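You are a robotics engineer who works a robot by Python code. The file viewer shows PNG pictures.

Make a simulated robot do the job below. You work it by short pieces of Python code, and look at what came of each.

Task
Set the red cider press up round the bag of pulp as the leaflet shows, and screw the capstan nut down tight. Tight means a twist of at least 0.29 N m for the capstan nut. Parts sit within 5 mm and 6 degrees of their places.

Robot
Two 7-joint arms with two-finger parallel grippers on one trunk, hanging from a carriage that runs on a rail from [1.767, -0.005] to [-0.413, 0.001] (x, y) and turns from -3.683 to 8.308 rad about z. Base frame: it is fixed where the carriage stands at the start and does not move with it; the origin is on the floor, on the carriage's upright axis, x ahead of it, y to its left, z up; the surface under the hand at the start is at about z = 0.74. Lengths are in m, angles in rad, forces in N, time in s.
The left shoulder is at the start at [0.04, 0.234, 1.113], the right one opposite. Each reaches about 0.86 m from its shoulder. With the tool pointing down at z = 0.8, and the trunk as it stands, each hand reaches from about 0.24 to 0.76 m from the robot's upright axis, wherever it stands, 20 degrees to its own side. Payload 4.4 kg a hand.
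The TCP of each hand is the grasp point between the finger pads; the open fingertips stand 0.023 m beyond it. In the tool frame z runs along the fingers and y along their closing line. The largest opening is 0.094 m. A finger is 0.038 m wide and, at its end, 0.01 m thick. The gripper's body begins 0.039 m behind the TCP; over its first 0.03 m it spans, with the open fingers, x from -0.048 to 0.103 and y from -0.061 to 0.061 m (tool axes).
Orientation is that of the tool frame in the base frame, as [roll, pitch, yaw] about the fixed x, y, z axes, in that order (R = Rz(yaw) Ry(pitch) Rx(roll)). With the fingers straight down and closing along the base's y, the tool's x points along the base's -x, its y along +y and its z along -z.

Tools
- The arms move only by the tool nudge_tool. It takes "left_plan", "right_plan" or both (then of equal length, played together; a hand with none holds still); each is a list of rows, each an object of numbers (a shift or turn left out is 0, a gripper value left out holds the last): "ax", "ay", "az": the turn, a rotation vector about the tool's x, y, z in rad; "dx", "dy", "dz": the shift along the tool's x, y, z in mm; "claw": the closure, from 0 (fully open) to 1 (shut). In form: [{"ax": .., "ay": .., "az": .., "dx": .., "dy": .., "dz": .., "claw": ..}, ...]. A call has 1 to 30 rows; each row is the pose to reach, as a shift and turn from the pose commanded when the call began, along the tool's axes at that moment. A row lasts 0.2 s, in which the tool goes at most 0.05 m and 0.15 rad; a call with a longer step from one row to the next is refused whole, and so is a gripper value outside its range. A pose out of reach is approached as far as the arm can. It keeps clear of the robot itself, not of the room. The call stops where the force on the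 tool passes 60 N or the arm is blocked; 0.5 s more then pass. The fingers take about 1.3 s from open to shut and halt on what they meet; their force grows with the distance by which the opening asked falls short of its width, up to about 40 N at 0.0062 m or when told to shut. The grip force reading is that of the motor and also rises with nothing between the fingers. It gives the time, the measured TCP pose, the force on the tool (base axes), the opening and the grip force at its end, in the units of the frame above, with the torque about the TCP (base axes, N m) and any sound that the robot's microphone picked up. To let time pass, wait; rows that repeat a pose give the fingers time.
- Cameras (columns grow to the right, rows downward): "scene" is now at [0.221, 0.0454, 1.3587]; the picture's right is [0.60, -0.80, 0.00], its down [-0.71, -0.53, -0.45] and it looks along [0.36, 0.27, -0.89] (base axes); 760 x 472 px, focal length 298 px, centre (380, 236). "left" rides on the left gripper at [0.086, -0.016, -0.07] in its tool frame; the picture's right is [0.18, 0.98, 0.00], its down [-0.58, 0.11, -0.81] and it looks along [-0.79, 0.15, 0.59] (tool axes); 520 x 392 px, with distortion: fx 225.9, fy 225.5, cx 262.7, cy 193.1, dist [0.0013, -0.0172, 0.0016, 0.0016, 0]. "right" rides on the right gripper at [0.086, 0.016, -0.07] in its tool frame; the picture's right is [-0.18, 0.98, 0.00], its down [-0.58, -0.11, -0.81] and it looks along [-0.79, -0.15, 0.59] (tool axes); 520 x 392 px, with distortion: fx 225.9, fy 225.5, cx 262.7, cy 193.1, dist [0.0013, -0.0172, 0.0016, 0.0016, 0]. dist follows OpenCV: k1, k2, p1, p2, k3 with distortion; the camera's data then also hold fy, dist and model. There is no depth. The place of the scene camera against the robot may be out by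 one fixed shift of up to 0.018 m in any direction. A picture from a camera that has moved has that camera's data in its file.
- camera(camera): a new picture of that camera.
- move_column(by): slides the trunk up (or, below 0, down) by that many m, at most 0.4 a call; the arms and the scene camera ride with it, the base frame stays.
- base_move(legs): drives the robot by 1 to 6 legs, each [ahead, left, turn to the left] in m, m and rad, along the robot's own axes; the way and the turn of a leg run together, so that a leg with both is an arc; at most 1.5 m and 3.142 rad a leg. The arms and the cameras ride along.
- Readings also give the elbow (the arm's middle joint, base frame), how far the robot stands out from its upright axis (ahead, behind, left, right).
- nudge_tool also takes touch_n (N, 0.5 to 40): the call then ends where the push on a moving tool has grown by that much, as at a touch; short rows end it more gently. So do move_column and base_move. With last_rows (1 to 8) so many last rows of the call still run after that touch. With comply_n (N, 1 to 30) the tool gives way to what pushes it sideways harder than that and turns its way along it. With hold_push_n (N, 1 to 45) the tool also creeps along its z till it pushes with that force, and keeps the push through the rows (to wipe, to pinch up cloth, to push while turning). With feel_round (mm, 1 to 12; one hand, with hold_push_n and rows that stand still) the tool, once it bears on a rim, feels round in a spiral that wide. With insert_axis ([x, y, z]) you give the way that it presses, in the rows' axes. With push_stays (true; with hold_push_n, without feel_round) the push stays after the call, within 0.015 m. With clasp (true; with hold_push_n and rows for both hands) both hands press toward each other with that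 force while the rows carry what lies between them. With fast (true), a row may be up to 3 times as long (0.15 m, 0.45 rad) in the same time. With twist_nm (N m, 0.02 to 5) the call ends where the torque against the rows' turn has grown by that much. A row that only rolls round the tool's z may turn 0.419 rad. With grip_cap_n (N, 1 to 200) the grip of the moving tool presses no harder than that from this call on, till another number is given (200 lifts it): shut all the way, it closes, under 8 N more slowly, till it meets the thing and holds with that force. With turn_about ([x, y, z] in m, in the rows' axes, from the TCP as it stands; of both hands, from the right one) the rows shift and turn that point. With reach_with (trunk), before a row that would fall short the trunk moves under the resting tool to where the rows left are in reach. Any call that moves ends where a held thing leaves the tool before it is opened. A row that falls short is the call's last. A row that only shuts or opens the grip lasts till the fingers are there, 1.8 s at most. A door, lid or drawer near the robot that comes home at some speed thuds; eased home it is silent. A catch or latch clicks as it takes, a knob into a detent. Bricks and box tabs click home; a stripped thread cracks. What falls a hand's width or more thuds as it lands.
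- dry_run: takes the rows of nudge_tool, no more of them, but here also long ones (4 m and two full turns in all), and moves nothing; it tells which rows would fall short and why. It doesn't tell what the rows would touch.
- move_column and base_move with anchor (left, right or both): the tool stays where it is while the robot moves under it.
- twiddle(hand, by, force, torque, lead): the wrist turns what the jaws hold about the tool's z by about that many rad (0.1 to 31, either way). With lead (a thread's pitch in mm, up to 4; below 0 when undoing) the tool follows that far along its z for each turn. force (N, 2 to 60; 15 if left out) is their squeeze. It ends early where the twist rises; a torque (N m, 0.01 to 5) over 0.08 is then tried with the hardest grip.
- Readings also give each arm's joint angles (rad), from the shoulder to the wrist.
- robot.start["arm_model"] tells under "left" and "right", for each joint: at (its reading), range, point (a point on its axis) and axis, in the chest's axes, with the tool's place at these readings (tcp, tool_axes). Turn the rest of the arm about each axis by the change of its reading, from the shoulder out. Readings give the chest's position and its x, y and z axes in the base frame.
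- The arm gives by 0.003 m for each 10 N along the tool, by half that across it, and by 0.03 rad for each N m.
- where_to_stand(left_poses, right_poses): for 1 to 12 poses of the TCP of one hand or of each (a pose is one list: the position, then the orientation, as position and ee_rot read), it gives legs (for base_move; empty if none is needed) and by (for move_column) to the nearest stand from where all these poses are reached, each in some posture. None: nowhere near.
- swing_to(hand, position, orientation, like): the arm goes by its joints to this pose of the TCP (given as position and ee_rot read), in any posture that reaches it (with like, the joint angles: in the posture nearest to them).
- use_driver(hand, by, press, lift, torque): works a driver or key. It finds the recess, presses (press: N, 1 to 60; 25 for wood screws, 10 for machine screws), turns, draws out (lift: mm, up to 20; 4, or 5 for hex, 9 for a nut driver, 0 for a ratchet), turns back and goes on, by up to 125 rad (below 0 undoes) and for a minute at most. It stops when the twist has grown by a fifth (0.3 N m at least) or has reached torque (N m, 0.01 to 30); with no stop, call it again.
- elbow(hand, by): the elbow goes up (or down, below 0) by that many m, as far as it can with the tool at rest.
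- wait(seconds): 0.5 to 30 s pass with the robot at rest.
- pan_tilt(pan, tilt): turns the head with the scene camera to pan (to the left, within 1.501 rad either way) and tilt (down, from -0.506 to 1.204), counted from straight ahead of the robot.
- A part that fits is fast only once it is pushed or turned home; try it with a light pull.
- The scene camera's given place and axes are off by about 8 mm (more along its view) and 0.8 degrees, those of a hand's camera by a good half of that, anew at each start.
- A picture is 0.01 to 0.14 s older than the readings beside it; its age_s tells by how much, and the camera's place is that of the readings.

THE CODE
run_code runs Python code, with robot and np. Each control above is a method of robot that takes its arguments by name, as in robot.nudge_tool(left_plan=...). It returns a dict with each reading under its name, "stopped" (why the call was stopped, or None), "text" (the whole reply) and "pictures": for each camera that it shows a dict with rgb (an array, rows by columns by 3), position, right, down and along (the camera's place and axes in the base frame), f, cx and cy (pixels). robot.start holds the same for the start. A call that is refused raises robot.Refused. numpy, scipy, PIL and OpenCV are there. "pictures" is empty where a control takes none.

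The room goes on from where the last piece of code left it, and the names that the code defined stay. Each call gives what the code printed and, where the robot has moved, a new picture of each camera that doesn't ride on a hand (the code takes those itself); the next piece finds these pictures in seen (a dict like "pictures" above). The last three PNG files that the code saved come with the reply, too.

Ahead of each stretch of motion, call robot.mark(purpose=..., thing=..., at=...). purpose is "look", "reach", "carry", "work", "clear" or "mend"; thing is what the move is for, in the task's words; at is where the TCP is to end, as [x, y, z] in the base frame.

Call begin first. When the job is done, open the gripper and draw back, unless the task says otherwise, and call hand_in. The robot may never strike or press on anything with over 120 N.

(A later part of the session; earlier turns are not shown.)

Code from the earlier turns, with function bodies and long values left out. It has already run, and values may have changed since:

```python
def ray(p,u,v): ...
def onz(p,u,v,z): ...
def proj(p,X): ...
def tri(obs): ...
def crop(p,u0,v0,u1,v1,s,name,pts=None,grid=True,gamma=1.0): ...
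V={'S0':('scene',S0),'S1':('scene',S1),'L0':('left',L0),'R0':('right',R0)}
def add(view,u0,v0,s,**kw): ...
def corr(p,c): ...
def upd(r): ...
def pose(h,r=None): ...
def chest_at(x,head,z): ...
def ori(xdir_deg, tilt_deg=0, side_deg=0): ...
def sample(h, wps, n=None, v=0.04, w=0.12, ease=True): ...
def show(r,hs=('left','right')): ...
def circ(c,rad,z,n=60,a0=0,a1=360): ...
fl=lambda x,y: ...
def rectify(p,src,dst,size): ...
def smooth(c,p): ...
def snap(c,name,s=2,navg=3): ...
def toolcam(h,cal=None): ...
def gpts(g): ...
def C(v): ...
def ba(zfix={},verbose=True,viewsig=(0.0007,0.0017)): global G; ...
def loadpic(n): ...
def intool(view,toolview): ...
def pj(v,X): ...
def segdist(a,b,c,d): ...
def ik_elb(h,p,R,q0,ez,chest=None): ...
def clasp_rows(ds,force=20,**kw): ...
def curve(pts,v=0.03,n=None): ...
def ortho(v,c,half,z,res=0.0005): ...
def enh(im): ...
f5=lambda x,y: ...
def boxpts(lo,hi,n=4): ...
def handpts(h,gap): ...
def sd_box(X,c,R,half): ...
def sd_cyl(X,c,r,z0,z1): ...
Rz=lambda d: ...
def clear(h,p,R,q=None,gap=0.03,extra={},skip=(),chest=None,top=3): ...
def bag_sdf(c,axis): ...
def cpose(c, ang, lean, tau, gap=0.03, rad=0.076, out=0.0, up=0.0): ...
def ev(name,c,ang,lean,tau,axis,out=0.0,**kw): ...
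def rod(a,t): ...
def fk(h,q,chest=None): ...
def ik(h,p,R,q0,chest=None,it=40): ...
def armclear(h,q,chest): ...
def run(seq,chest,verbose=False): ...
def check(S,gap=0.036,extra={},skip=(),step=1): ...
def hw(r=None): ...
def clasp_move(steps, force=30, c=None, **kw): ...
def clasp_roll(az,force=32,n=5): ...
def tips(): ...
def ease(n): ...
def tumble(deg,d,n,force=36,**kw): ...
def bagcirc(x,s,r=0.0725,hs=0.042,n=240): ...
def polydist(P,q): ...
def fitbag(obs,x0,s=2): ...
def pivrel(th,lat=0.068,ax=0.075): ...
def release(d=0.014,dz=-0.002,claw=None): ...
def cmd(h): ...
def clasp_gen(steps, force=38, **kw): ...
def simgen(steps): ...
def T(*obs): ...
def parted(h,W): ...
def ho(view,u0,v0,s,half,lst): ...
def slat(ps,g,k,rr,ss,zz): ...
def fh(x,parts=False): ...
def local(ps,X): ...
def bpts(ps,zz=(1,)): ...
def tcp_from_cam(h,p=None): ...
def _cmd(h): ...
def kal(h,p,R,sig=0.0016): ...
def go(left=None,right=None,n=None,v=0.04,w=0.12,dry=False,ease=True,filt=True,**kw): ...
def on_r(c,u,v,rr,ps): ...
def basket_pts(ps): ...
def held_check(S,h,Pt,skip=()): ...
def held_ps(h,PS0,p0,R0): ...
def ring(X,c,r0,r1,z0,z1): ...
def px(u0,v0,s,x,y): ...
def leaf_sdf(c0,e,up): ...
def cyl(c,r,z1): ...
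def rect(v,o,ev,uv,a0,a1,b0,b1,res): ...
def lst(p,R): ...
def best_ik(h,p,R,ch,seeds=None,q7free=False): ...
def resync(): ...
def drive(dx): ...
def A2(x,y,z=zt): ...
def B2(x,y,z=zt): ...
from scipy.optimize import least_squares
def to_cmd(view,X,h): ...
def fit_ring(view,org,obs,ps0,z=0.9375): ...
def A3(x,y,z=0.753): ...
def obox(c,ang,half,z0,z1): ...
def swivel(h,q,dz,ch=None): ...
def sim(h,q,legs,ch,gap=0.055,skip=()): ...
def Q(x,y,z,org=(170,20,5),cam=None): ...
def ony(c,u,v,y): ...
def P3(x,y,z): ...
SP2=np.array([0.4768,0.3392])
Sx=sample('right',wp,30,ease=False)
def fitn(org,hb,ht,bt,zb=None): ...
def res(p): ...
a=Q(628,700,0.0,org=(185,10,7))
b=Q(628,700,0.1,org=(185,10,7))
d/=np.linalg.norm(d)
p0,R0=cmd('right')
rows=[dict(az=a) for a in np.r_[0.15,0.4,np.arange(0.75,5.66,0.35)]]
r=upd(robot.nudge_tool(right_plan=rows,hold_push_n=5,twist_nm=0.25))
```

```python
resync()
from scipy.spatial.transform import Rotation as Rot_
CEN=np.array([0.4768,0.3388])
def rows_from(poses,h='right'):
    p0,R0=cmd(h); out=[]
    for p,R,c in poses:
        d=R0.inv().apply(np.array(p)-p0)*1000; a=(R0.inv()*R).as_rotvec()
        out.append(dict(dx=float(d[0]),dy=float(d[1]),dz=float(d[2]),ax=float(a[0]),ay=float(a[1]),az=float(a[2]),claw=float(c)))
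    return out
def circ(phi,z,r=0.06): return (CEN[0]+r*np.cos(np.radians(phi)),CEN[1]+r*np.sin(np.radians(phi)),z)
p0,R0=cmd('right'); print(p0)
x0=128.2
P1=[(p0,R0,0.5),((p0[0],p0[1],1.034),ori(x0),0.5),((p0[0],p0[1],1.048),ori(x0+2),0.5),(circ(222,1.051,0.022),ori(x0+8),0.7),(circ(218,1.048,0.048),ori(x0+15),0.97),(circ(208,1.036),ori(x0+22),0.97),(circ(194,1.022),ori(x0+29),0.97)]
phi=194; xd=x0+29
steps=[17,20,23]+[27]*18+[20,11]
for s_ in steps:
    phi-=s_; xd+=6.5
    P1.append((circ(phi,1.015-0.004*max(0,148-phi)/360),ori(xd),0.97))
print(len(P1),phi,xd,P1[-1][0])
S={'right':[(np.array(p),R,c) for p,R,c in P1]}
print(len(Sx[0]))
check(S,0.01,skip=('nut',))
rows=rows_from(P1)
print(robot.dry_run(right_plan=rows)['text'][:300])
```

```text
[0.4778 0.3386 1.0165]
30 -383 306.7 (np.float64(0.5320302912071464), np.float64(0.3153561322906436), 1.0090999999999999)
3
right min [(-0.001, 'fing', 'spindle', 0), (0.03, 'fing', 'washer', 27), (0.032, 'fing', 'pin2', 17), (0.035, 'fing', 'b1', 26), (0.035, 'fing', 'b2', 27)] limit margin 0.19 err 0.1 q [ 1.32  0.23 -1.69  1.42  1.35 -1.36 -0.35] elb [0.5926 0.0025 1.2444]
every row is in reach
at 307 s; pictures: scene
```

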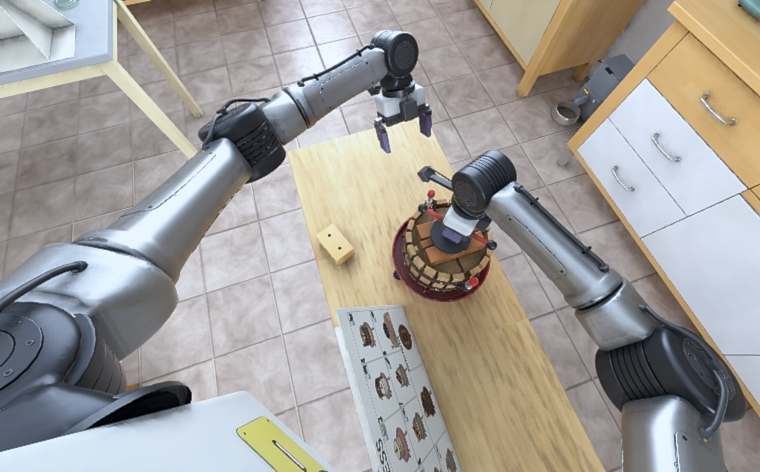

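```python
P1[1]=((p0[0],p0[1],1.038),ori(x0),0.5); P1[2]=((p0[0],p0[1],1.053),ori(x0+2),0.5); P1[3]=(circ(222,1.054,0.022),ori(x0+8),0.7); P1[4]=(circ(218,1.05,0.048),ori(x0+15),0.97)
rows=rows_from(P1)
robot.mark(purpose='work',thing='capstan nut',at=list(map(float,P1[-1][0])))
r=upd(robot.nudge_tool(right_plan=rows)); show(r,['right']); resync()
snap('right','R103'); snap('left','L103'); snap('scene','S103')
crop(V['L103'][1],165,140,315,245,7,'c2.png')
crop(V['S103'][1],385,160,525,310,6,'c3.png')
```

```text
t 313.9 stopped: None | chest [0.1004, -0.0017, 1.3439] [0.1014, -0.0009, 0.633]
  right [0.5303 0.3143 1.0082] xdir -53.3 z [-0.003 -0.001 -1.   ] F [0.1, 2.2, 0.0] T [0.03, 0.01, -0.01] gap 0.0033 0.1 
     q [1.309, 0.227, -1.682, 1.412, 1.344, -1.365, -0.354] elb [0.5881, 0.0023, 1.2466]
   ["right joints allow a turn about the tool's z of: [3.84, -2.618]", 'stops so far: 1, the hardest at 86 N']
at 314 s; pictures: scene, S103.png, c2.png, c3.png
```

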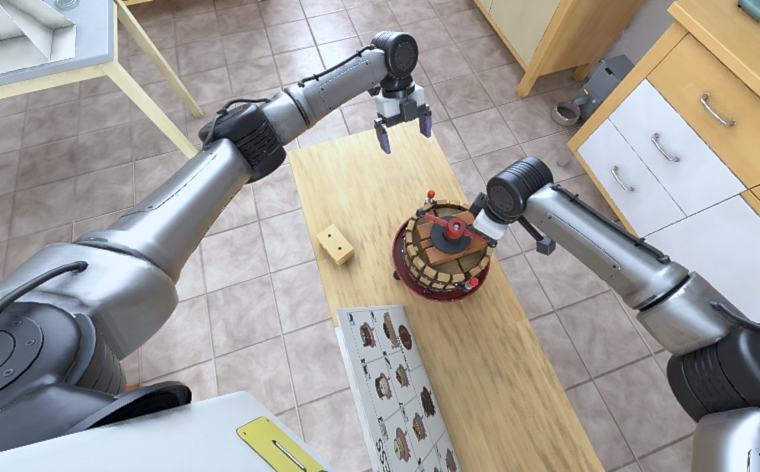

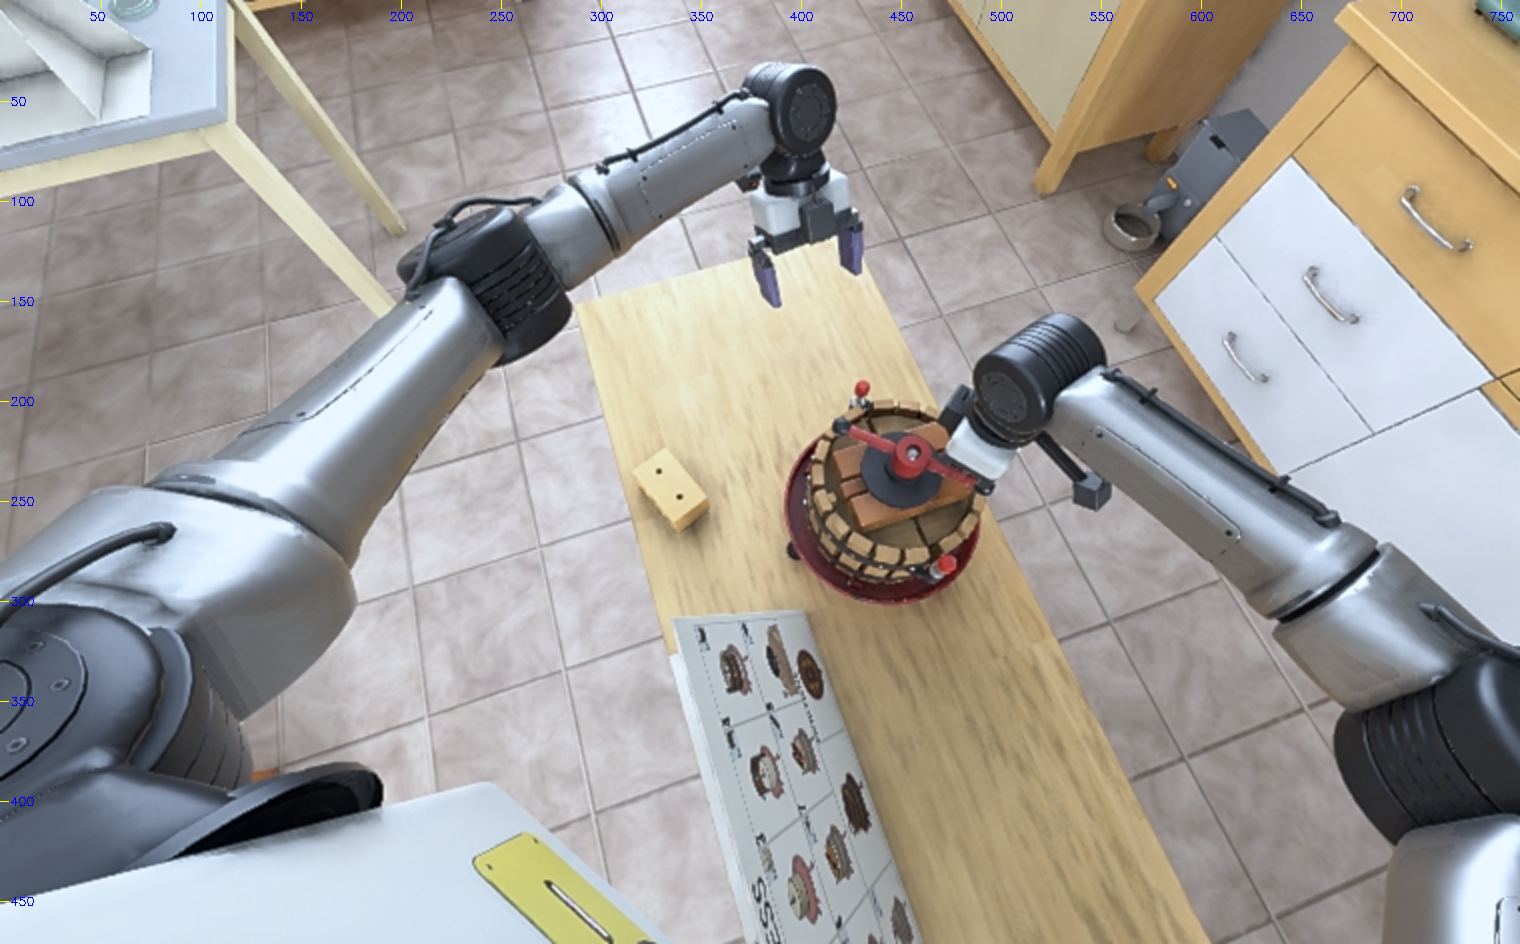

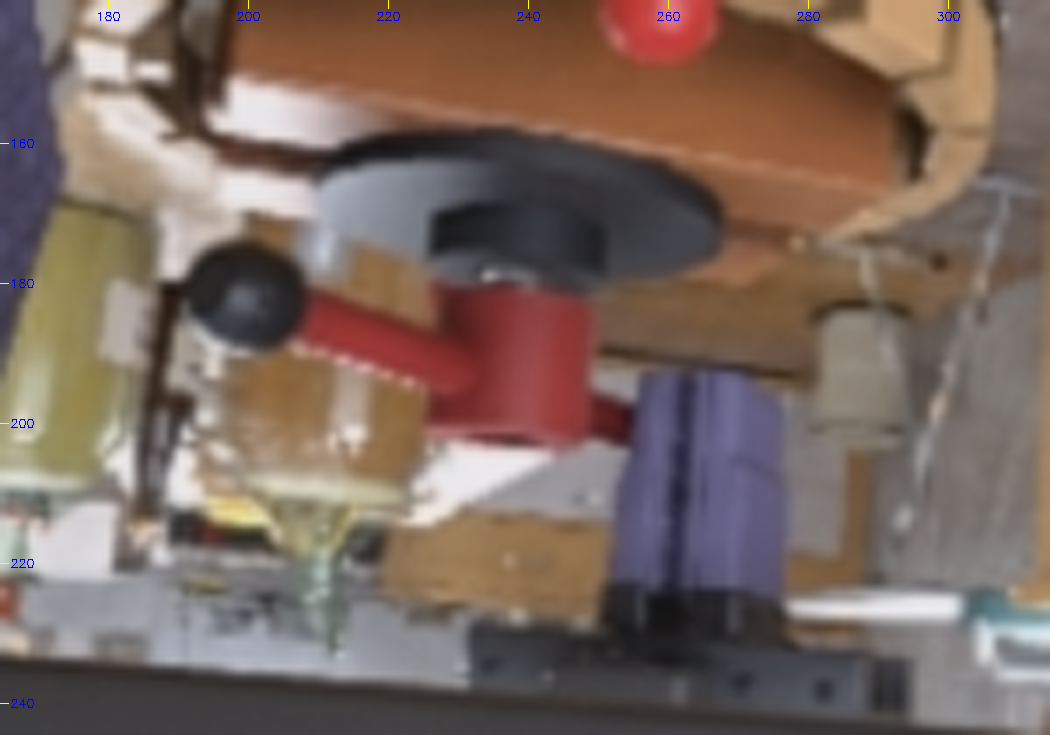

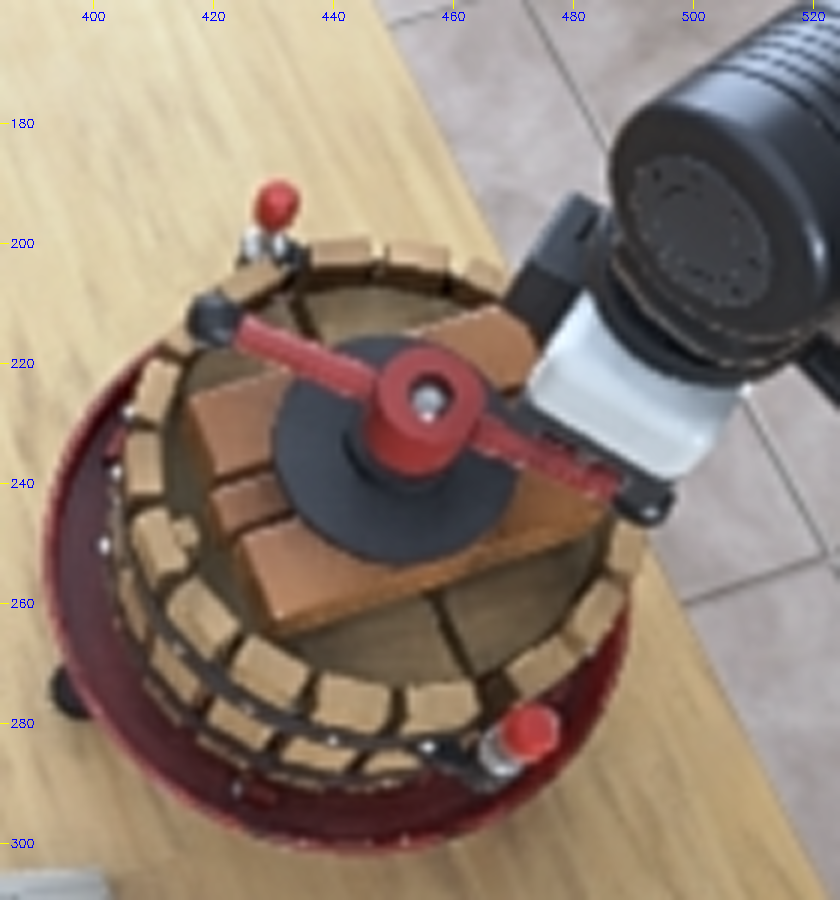

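```python
phi=-383; xd=306.7; P2=[]
steps=[12,20,26]+[28.5]*17+[24,15,8.5]
for s_ in steps:
    phi-=s_; xd+=(450-306.7)/len(steps)
    P2.append((circ(phi,1.015-0.004*(148-phi)/360),ori(xd),0.97))
print(phi,xd,P2[-1][0])
P2+=[(circ(phi+4,1.024),ori(450),0.97),(circ(phi+5,1.042,0.053),ori(450),0.44),(circ(phi+5,1.045,0.033),ori(450),0.44),(circ(phi+5,1.044,0.011),ori(450),0.44),(circ(phi,1.040,0.0),ori(450),0.44)]
rows=rows_from(P2); print(len(rows))
d=robot.dry_run(right_plan=rows)['text'][:300]; print(d)
if 'every row' in d:
    robot.mark(purpose='work',thing='capstan nut',at=[float(CEN[0]),float(CEN[1]),1.04])
    r=upd(robot.nudge_tool(right_plan=rows)); show(r,['right']); resync()
    snap('right','R104'); snap('left','L104'); snap('scene','S104')
    crop(V['L104'][1],165,140,315,245,7,'c2.png')
    crop(V['R104'][1],130,0,400,240,4,'c3.png',gamma=0.8)
```

```text
-973.0 450.00000000000034 (np.float64(0.4592576977166357), np.float64(0.3961782853577821), 1.0025444444444442)
28
every row is in reach
t 320.2 stopped: None | chest [0.0998, -0.0001, 1.3421] [0.1014, -0.0009, 0.633]
  right [0.4772 0.3392 1.0381] xdir 90.2 z [-0.002 -0.002 -1.   ] F [0.0, 0.9, -0.7] T [-0.02, 0.0, -0.02] gap 0.0529 0.2 
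     q [1.429, 0.124, -1.787, 1.459, 1.456, -1.325, -2.719] elb [0.5821, 0.0407, 1.2837]
   ["right joints allow a turn about the tool's z of: [6.109, -0.175]", 'stops so far: 1, the hardest at 86 N']
at 320 s; pictures: scene, S104.png, c2.png, c3.png
```

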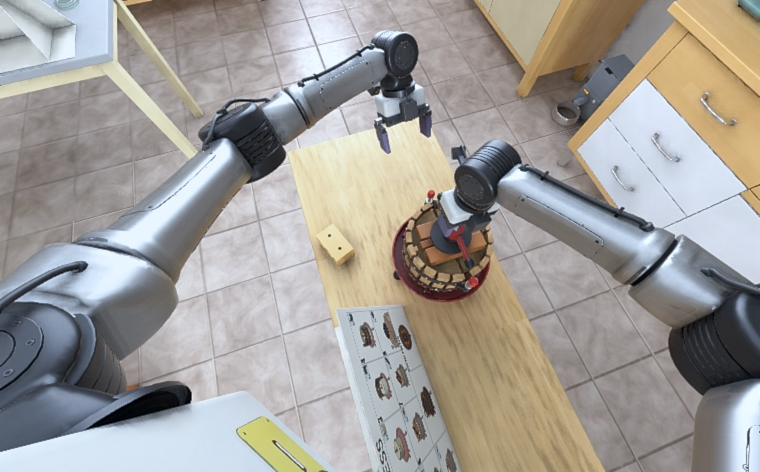

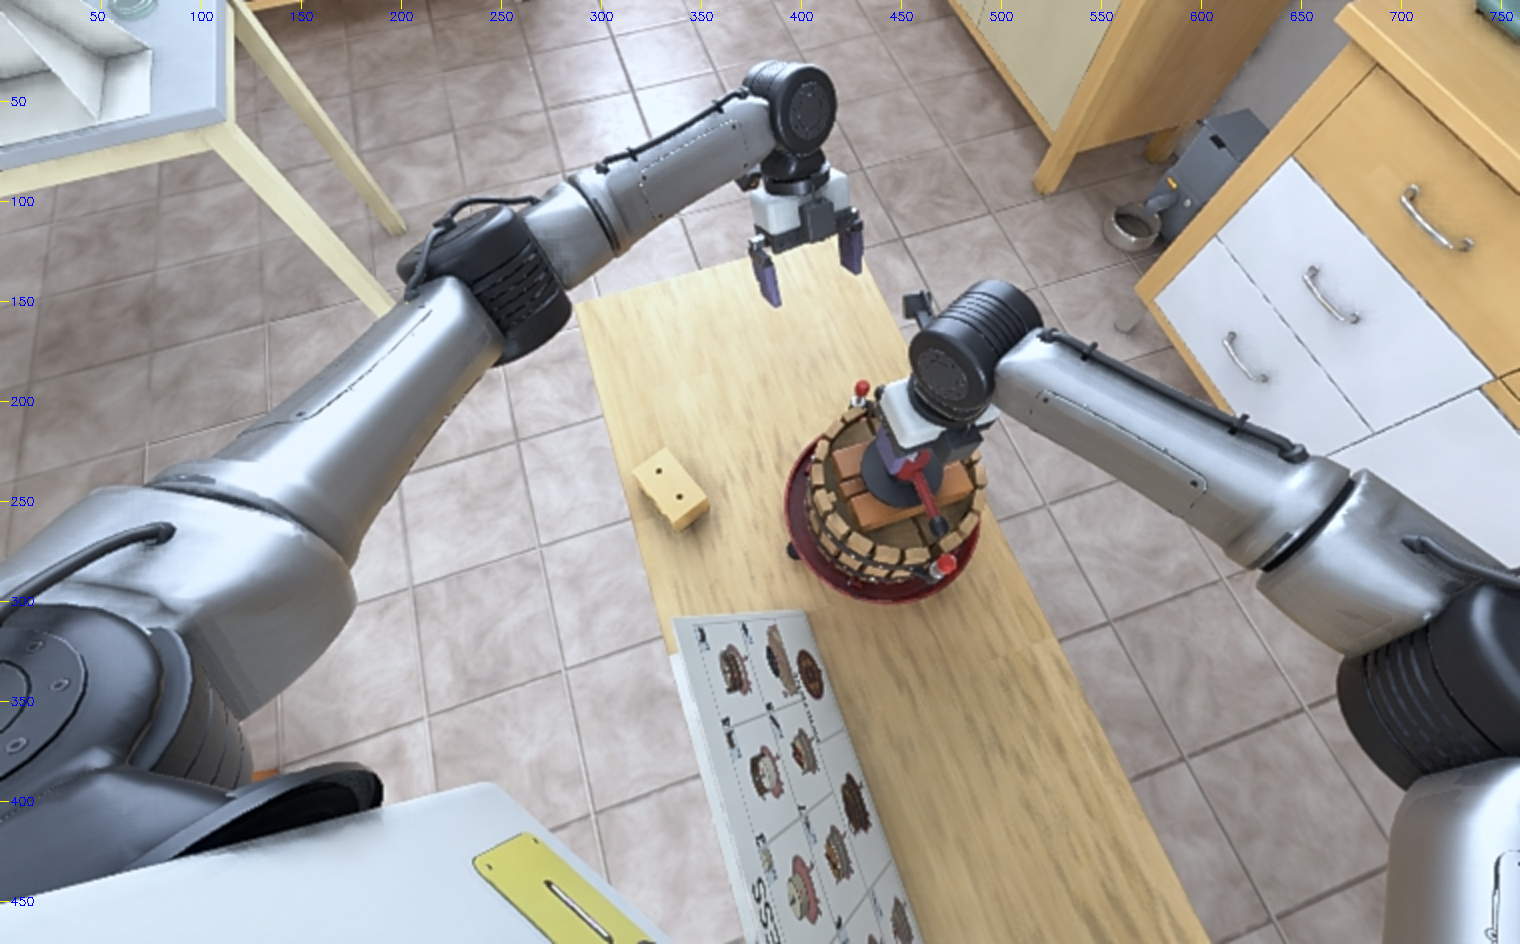

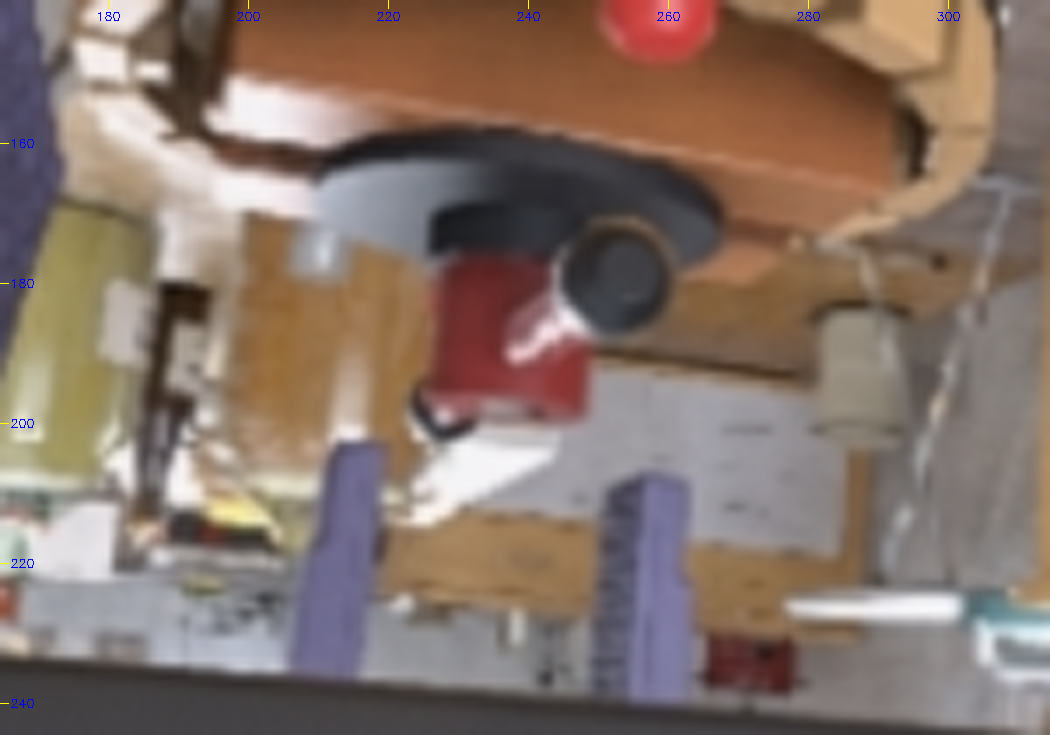

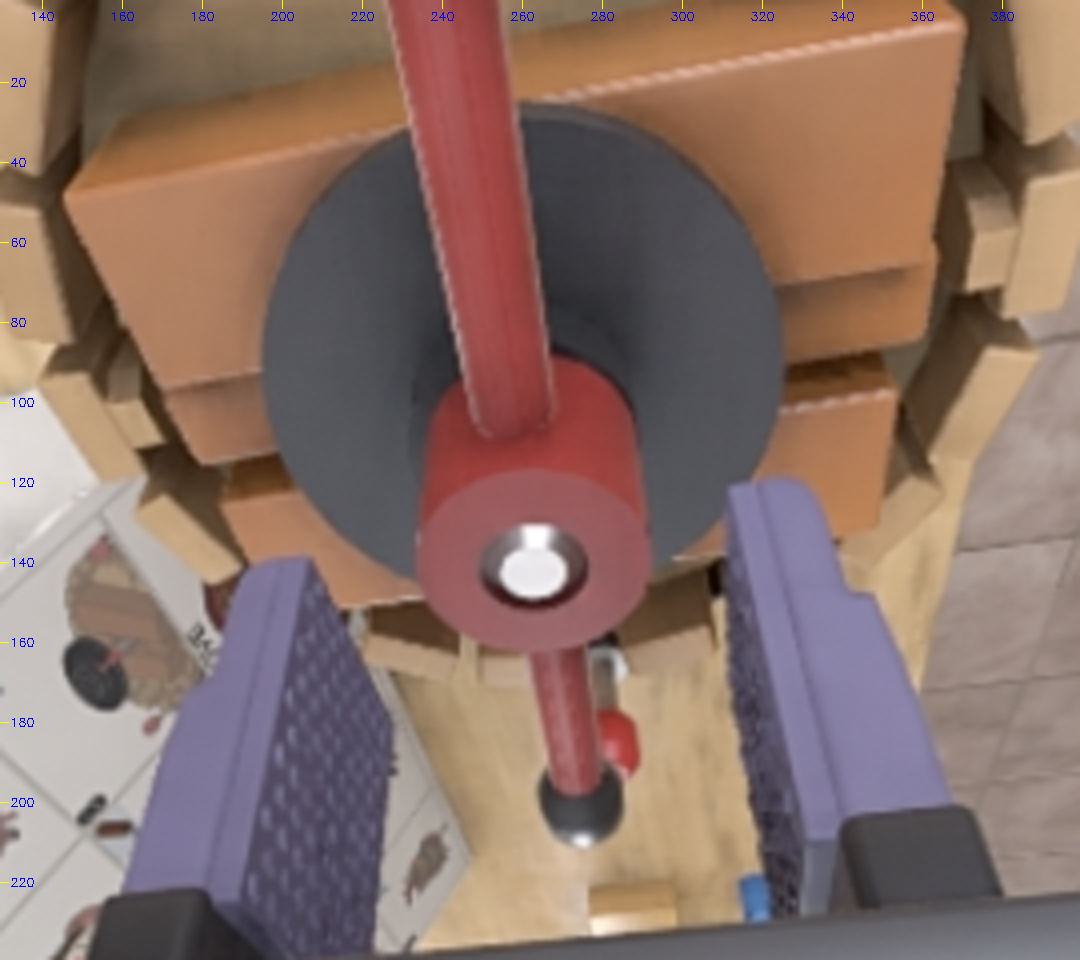

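```python
org=(130,0,4)
def res(p):
    out=[]
    for x,y in [(535,468),(417,565),(651,555),(535,652),(450,625),(620,620),(455,495),(615,493)]:
        X=Q(x,y,p[2],org=org); out.append((np.hypot(X[0]-p[0],X[1]-p[1])-0.018)*1000)
    return out
s=least_squares(res,[0,0,0.036]); print(s.x.round(4))
a=Q(445,0,0.046,org=org); b=Q(575,775,0.046,org=org); print('bar dir in tool',np.degrees(np.arctan2(a[1]-b[1],a[0]-b[0])))
X=Q(534,560,0.036,org=org); print(X.round(4))
robot.mark(purpose='reach',thing='capstan nut',at=[float(CEN[0]),float(CEN[1]),1.004])
r=go(right=[((CEN[0],CEN[1],1.004),ori(88),0.5)],n=4)
r=go(right=[(cmd('right')[0],None,1.0)],n=1,grip_cap_n=28)
snap('right','R105')
```

```text
[-0.0024 -0.0007  0.0367]
bar dir in tool 2.946861462308082
[ 0.     -0.0003  0.036 ]
Traceback (most recent call last):
  File "code194", line 11, in <module>
    r=go(right=[((CEN[0],CEN[1],1.004),ori(88),0.5)],n=4)
  File "code77", line 20, in go
    pl={h+'_plan':rows(h,S[h]) for h in W}
                  ~~~~^^^^^^^^
TypeError: 'list' object is not callable
at 320 s; pictures: none, as the robot has not moved
```

```python
def rows(h,poses):
    p0,R0=cmd(h); out=[]
    for p,R,c in poses:
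        d=R0.inv().apply(np.array(p)-p0)*1000; a=(R0.inv()*R).as_rotvec()
        o=dict(dx=float(d[0]),dy=float(d[1]),dz=float(d[2]),ax=float(a[0]),ay=float(a[1]),az=float(a[2]))
        if c is not None: o['claw']=float(c)
        out.append(o)
    return out
print(rows('right',sample('right',[((CEN[0],CEN[1],1.004),ori(88),0.5)],4)))
r=go(right=[((CEN[0],CEN[1],1.004),ori(88),0.5)],n=4)
r=go(right=[(cmd('right')[0],None,1.0)],n=1,grip_cap_n=28)
snap('right','R105')
```

```text
[{'dx': -0.2400132480924516, 'dy': -0.27779162209934405, 'dz': 5.3914865391728926, 'ax': -0.000286234589028765, 'ay': 0.00023340704135254043, 'az': 0.006055534478360689, 'claw': 0.5}, {'dx': -0.7543273511477445, 'dy': -0.8730593837408194, 'dz': 16.944671980257695, 'ax': -0.0008995944226618329, 'ay': 0.0007335649871079847, 'az': 0.01903167978913326, 'claw': 0.5}, {'dx': -1.2686414542029818, 'dy': -1.4683271453822946, 'dz': 28.497857421342502, 'ax': -0.001512954256294901, 'ay': 0.0012337229328634291, 'az': 0.032007825099905914, 'claw': 0.5}, {'dx': -1.5086547022954335, 'dy': -1.7461187674816387, 'dz': 33.88934396051539, 'ax': -0.0017991888453236656, 'ay': 0.0014671299742159694, 'az': 0.03806335957826638, 'claw': 0.5}]
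t 321.5 stopped: None | chest [0.0995, -0.001, 1.3415] [0.1014, -0.0009, 0.633]
  right [0.4734 0.3387 1.0038] xdir 87.9 z [ 0.002  0.003 -1.   ] F [-0.3, -0.1, -0.8] T [0.01, 0.04, 0.0] gap 0.0469 0.0 
     q [1.389, 0.11, -1.831, 1.426, 1.426, -1.271, -2.683] elb [0.5713, 0.0444, 1.2697]
   ["right joints allow a turn about the tool's z of: [6.283, -0.175]", 'stops so far: 1, the hardest at 86 N']
  est right [0.476  0.3387 1.0039] [ 0.0005  0.0009 -1.    ]
t 322.9 stopped: None | chest [0.0998, -0.0008, 1.3414] [0.1014, -0.0009, 0.633]
  right [0.4757 0.3381 1.0049] xdir 87.8 z [ 0.002  0.003 -1.   ] F [2.5, 1.0, 0.6] T [-0.08, 0.1, 0.09] gap 0.0358 23.8 
     q [1.389, 0.112, -1.831, 1.426, 1.424, -1.271, -2.683] elb [0.5746, 0.0409, 1.265]
   ["right joints allow a turn about the tool's z of: [6.283, -0.175]", 'stops so far: 1, the hardest at 86 N']
  est right [0.4762 0.3383 1.0042] [ 0.0011  0.0016 -1.    ]
at 323 s; pictures: scene, R105.png
```

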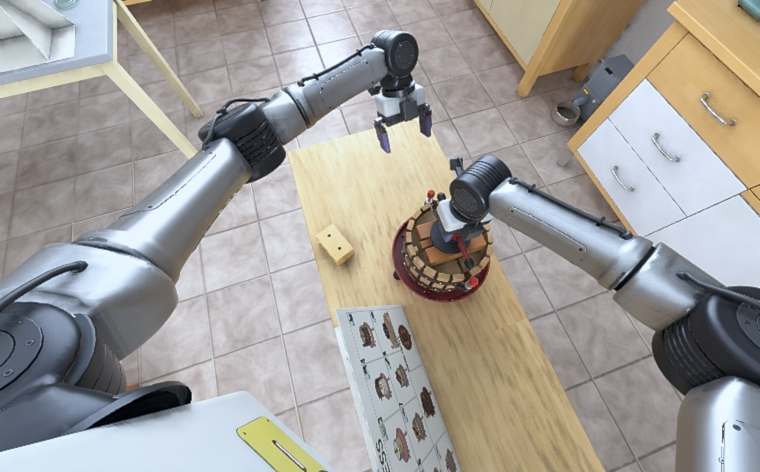

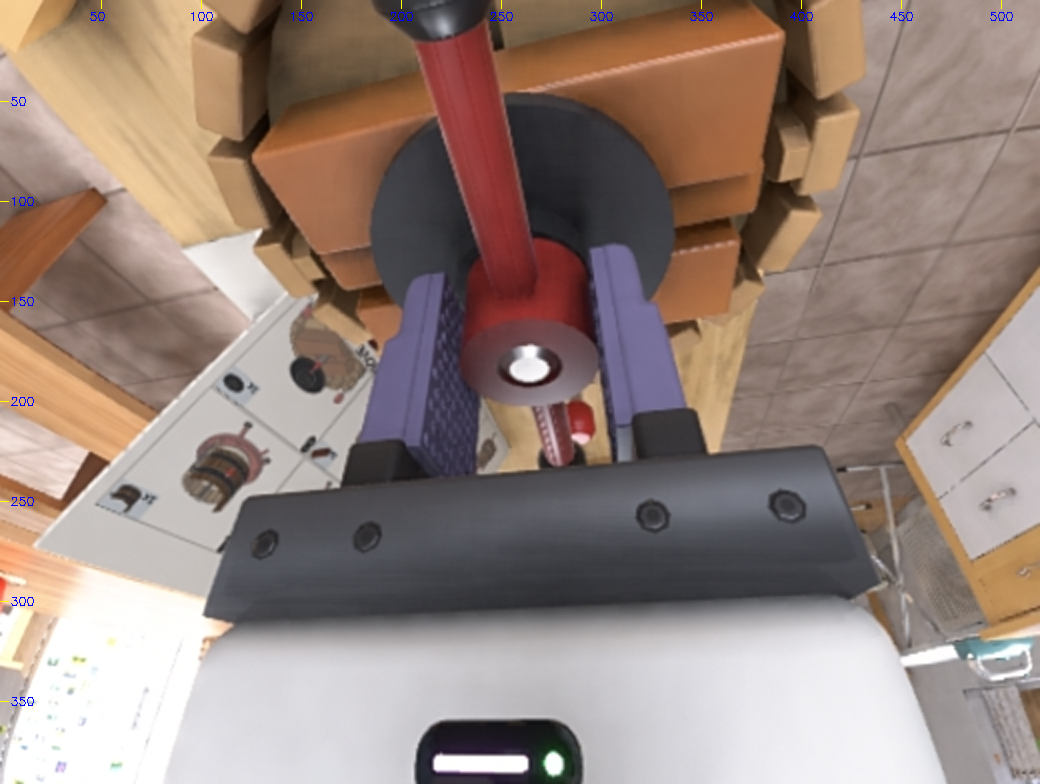

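```python
robot.mark(purpose='work',thing='capstan nut',at=[0.4765,0.3385,1.002])
def turn(step,n,tw,tail=0):
    pl=[dict(az=step*k,dz=0.637*step*k) for k in range(1,n+1)]
    pl+= [pl[-1]]*tail
    r=upd(robot.nudge_tool(right_plan=pl,twist_nm=tw)); show(r,['right']); 
    print([l for l in r['text'].split('\n') if any(w in l.lower() for w in ('sound','heard','mean','crack','click'))])
    return r
r=turn(0.1,30,0.15)
snap('right','R106'); snap('left','L106')
crop(V['L106'][1],165,130,315,245,7,'c2.png')
```

```text
t 323.9 stopped: stopped in row 3 (right hand): the torque grew by the amount asked; the commanded pose is now the measured one | chest [0.0995, -0.001, 1.3415] [0.1014, -0.0009, 0.633]
  right [0.4756 0.3381 1.0049] xdir 81.0 z [-0.001 -0.001 -1.   ] F [-0.2, -0.6, 0.8] T [-0.07, 0.07, -0.03] gap 0.0354 22.0 
     q [1.379, 0.115, -1.815, 1.424, 1.414, -1.283, -2.564] elb [0.5731, 0.0424, 1.2623]
   ["right joints allow a turn about the tool's z of: [6.109, -0.349]", 'stops so far: 1, the hardest at 86 N', 'stopped in row 3 (right hand): the torque grew by the amount asked; the commanded pose is now the measured one']
[]
at 324 s; pictures: scene, R106.png, L106.png, c2.png
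```

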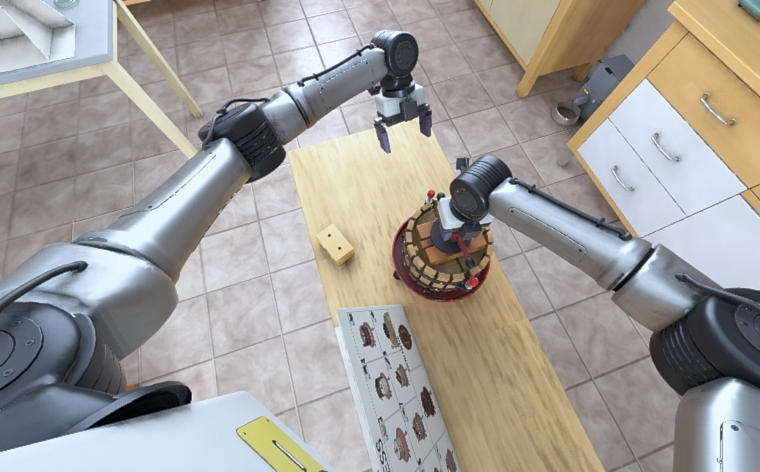

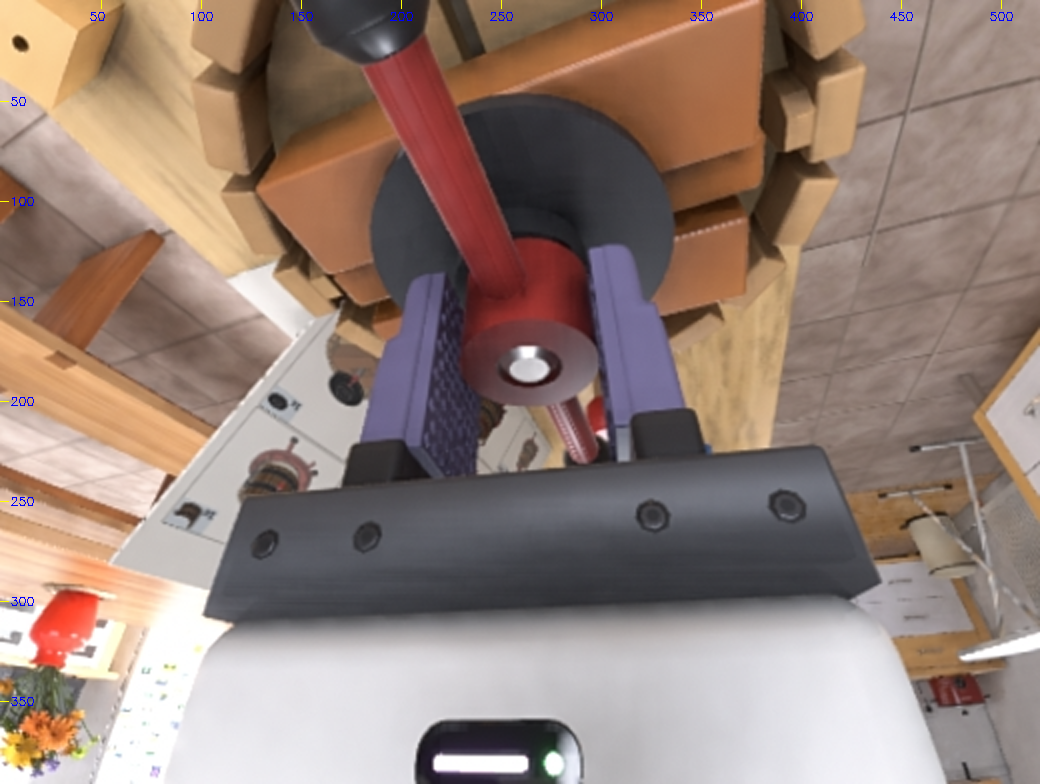

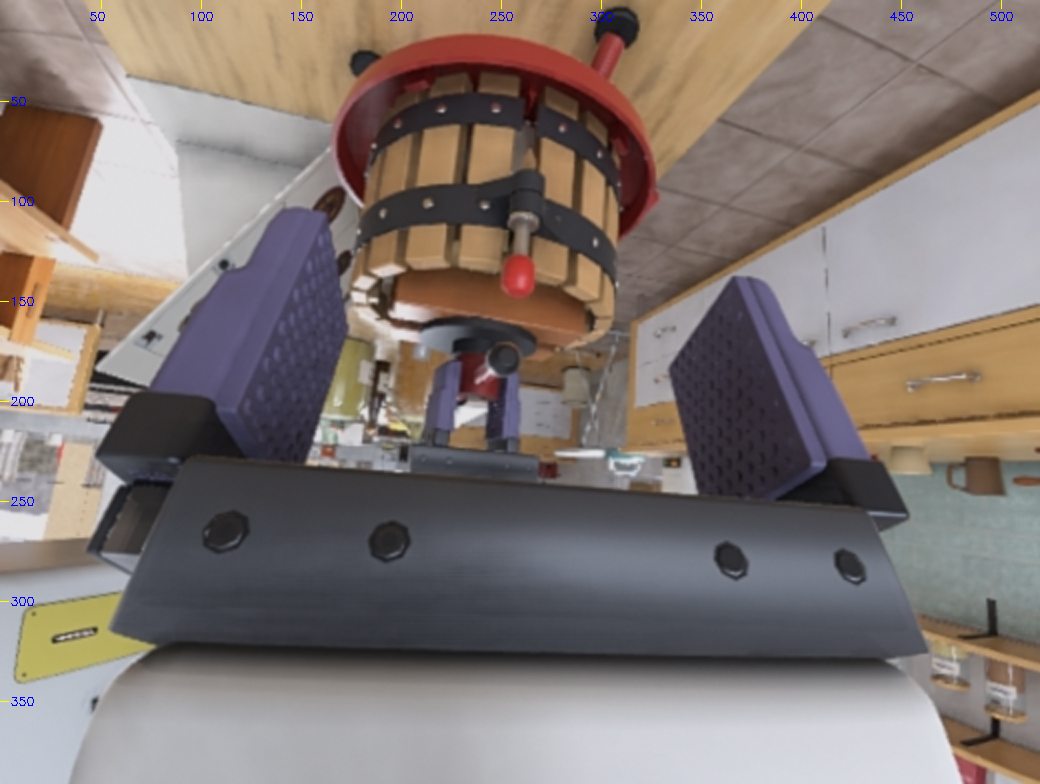

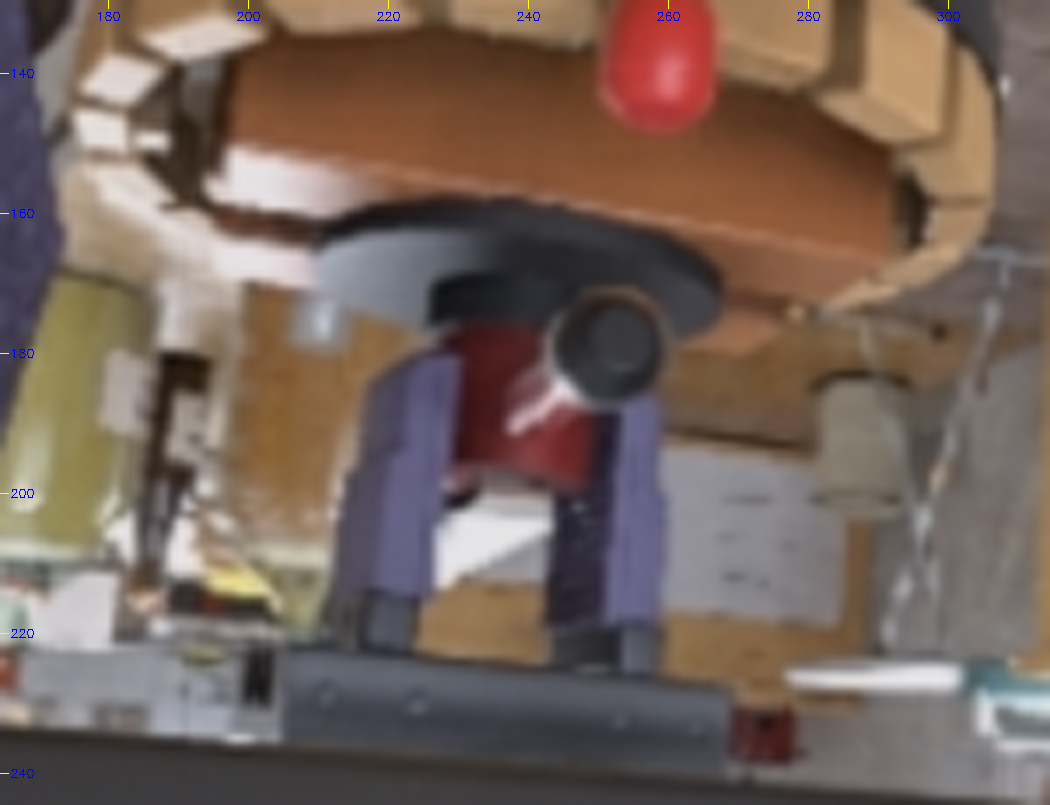

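```python
r=turn(0.012,25,0.40)
print(r['text'])
snap('right','R107'); snap('left','L107')
crop(V['L107'][1],165,130,315,245,7,'c2.png')
```

```text
t 331.3 stopped: stopped in row 25 (right hand): the torque grew by the amount asked; the commanded pose is now the measured one | chest [0.0995, -0.001, 1.3414] [0.1014, -0.0009, 0.633]
  right [0.4754 0.338  1.0047] xdir 65.2 z [-0.     0.001 -1.   ] F [-0.9, 0.4, -0.4] T [-0.05, -0.02, 0.05] gap 0.0345 22.7 
     q [1.365, 0.119, -1.794, 1.424, 1.396, -1.3, -2.293] elb [0.5751, 0.0388, 1.26]
   ["right joints allow a turn about the tool's z of: [5.934, -0.698]", 'stops so far: 1, the hardest at 86 N', 'stopped in row 25 (right hand): the torque grew by the amount asked; the commanded pose is now the measured one']
[]
time: 331.3
left_position: [0.4482, 0.5799, 1.0348]
left_ee_rot: [-3.139, 0.449, 1.695]
left_ft_force: [-0.6, 0.4, 0.4]
left_ft_torque: [-0.02, -0.01, 0.01]
left_finger_gap: 0.0937
left_grasp_force: 0.0
left_joint angles: [1.042, 0.517, -0.922, 0.99, 1.438, -1.682, -1.735]
left_elbow: [0.1392, 0.5198, 1.1872]
right_position: [0.4754, 0.338, 1.0047]
right_ee_rot: [-3.141, -0.001, 1.138]
right_ft_force: [-0.9, 0.4, -0.4]
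right_ft_torque: [-0.05, -0.02, 0.05]
right_finger_gap: 0.0345
right_grasp_force: 22.7
right_joint angles: [1.365, 0.119, -1.794, 1.424, 1.396, -1.3, -2.293]
right_elbow: [0.5751, 0.0388, 1.26]
right joints allow a turn about the tool's z of: [5.934, -0.698]
trunk travel left (down, up): [-0.479, 0.291]
robot x, y, heading: [0.1014, -0.0009, 0.633]
stands out: [0.715, 0.094, 0.478, 0.318]
chest position: [0.0995, -0.001, 1.3414]
chest axes: [[0.8062, 0.5916, 0.0], [-0.5916, 0.8062, 0.0], [0.0, 0.0, 1.0]]
head pan, tilt: [0.602, 1.201]
stops so far: 1, the hardest at 86 N
stopped in row 25 (right hand): the torque grew by the amount asked; the commanded pose is now the measured one
at 331 s; pictures: scene, R107.png, L107.png, c2.png
```

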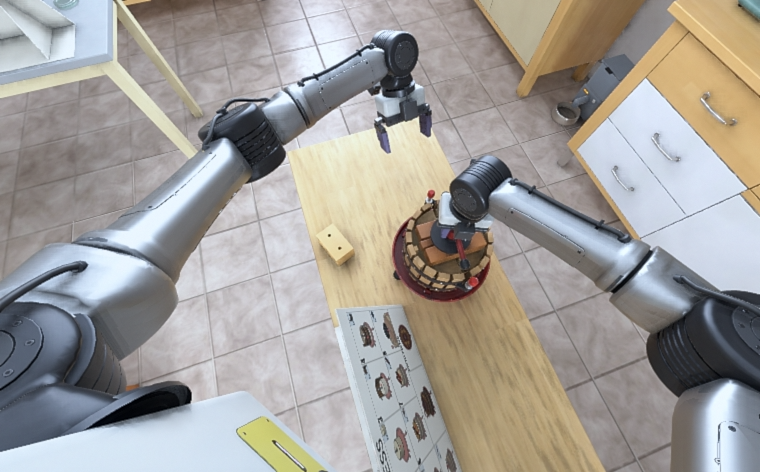

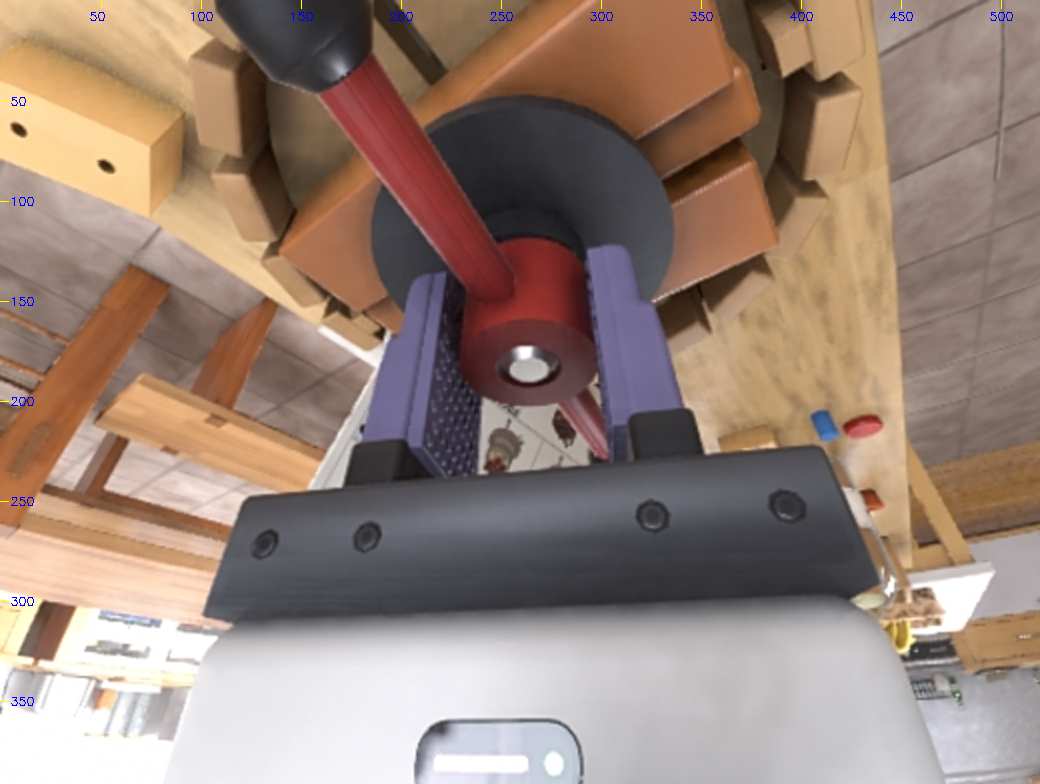

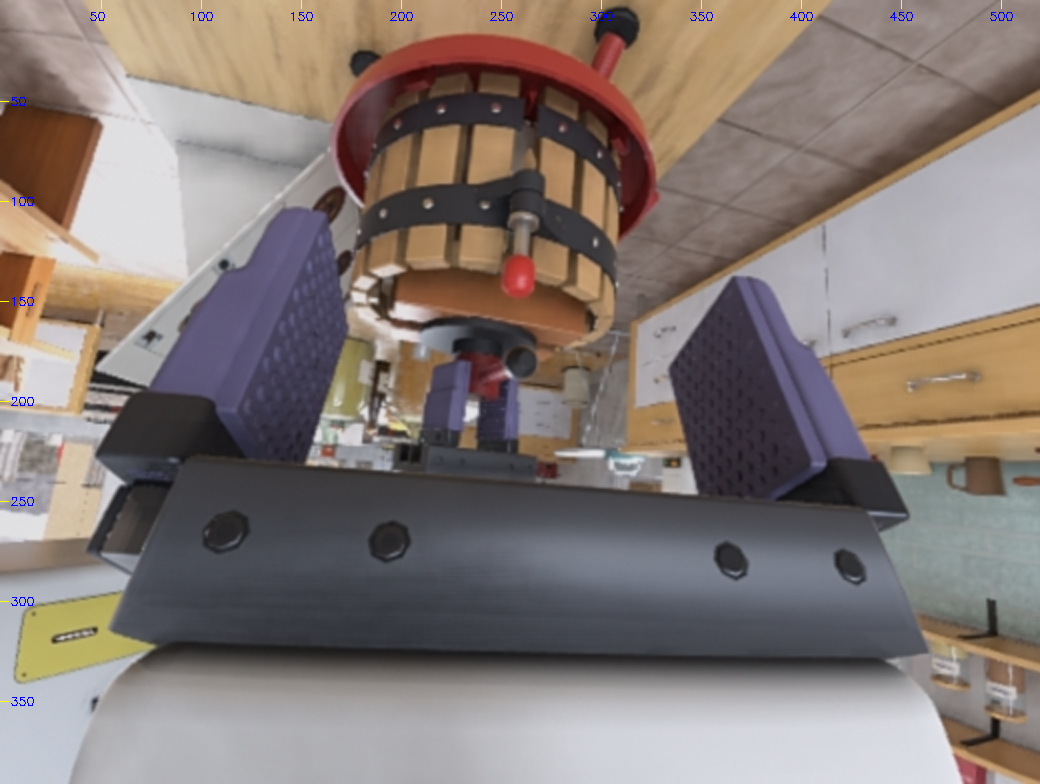

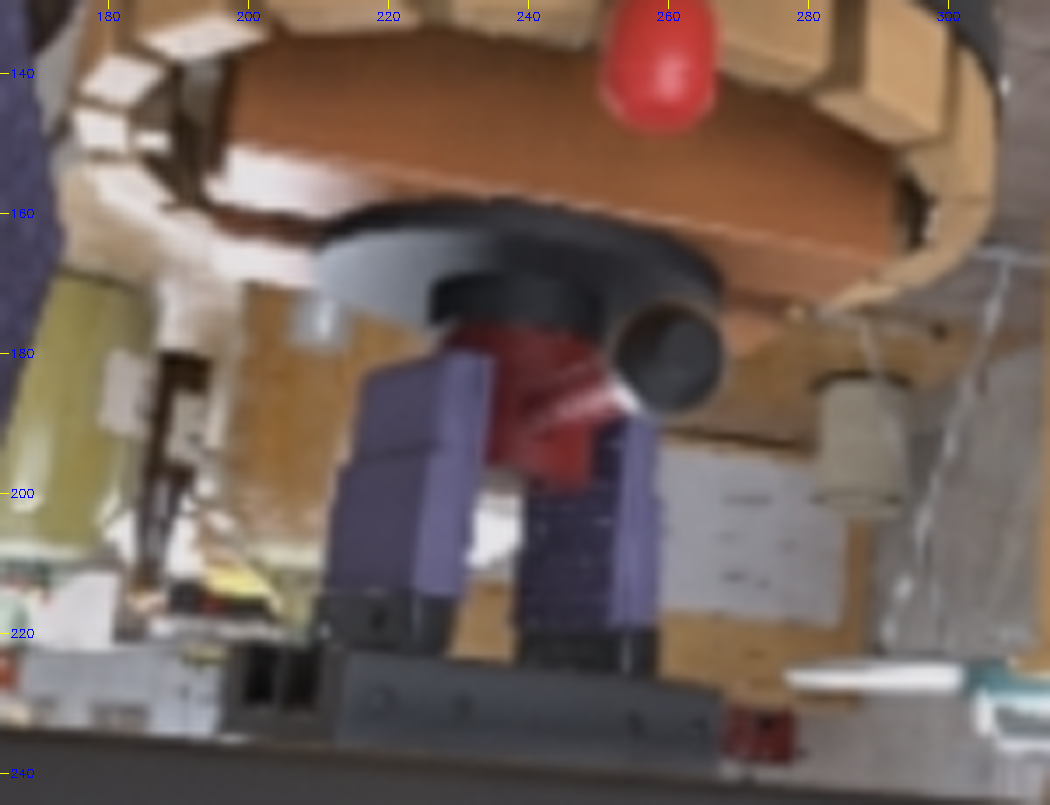

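```python
def ball(name):
    snap('left',name)
    im=V[name][1]['rgb'].astype(float)[168:196,240:285].sum(2)
    return im
log=[]
for i in range(6):
    pl=[dict(az=0.0125*k,dz=0.008*k,claw=1.0) for k in (1,2)]
    pl+=[pl[-1]]*2
    r=upd(robot.nudge_tool(right_plan=pl,grip_cap_n=200))
    tz=r['right_ft_torque'][2]
    print(i,r['time'],np.degrees(r['right_ee_rot'][2]).round(1),r['right_ft_torque'],r['right_ft_force'],r['right_finger_gap'],r['right_grasp_force'],[l for l in r['text'].split('\n') if any(w in l.lower() for w in ('sound','heard','mean','crack','click'))])
    if tz>0.42: break
snap('right','R108'); snap('left','L108')
crop(V['L108'][1],165,130,315,245,7,'c2.png')
```

```text
0 332.2 65.0 [-0.03, 0.18, 0.44] [0.5, 1.1, 0.7] 0.0345 40.4 ['left_mean force: [-0.12, 0.05, 0.09]', 'right_mean force: [0.85, 0.03, 0.32]']
at 332 s; pictures: scene, R108.png, L108.png, c2.png
```

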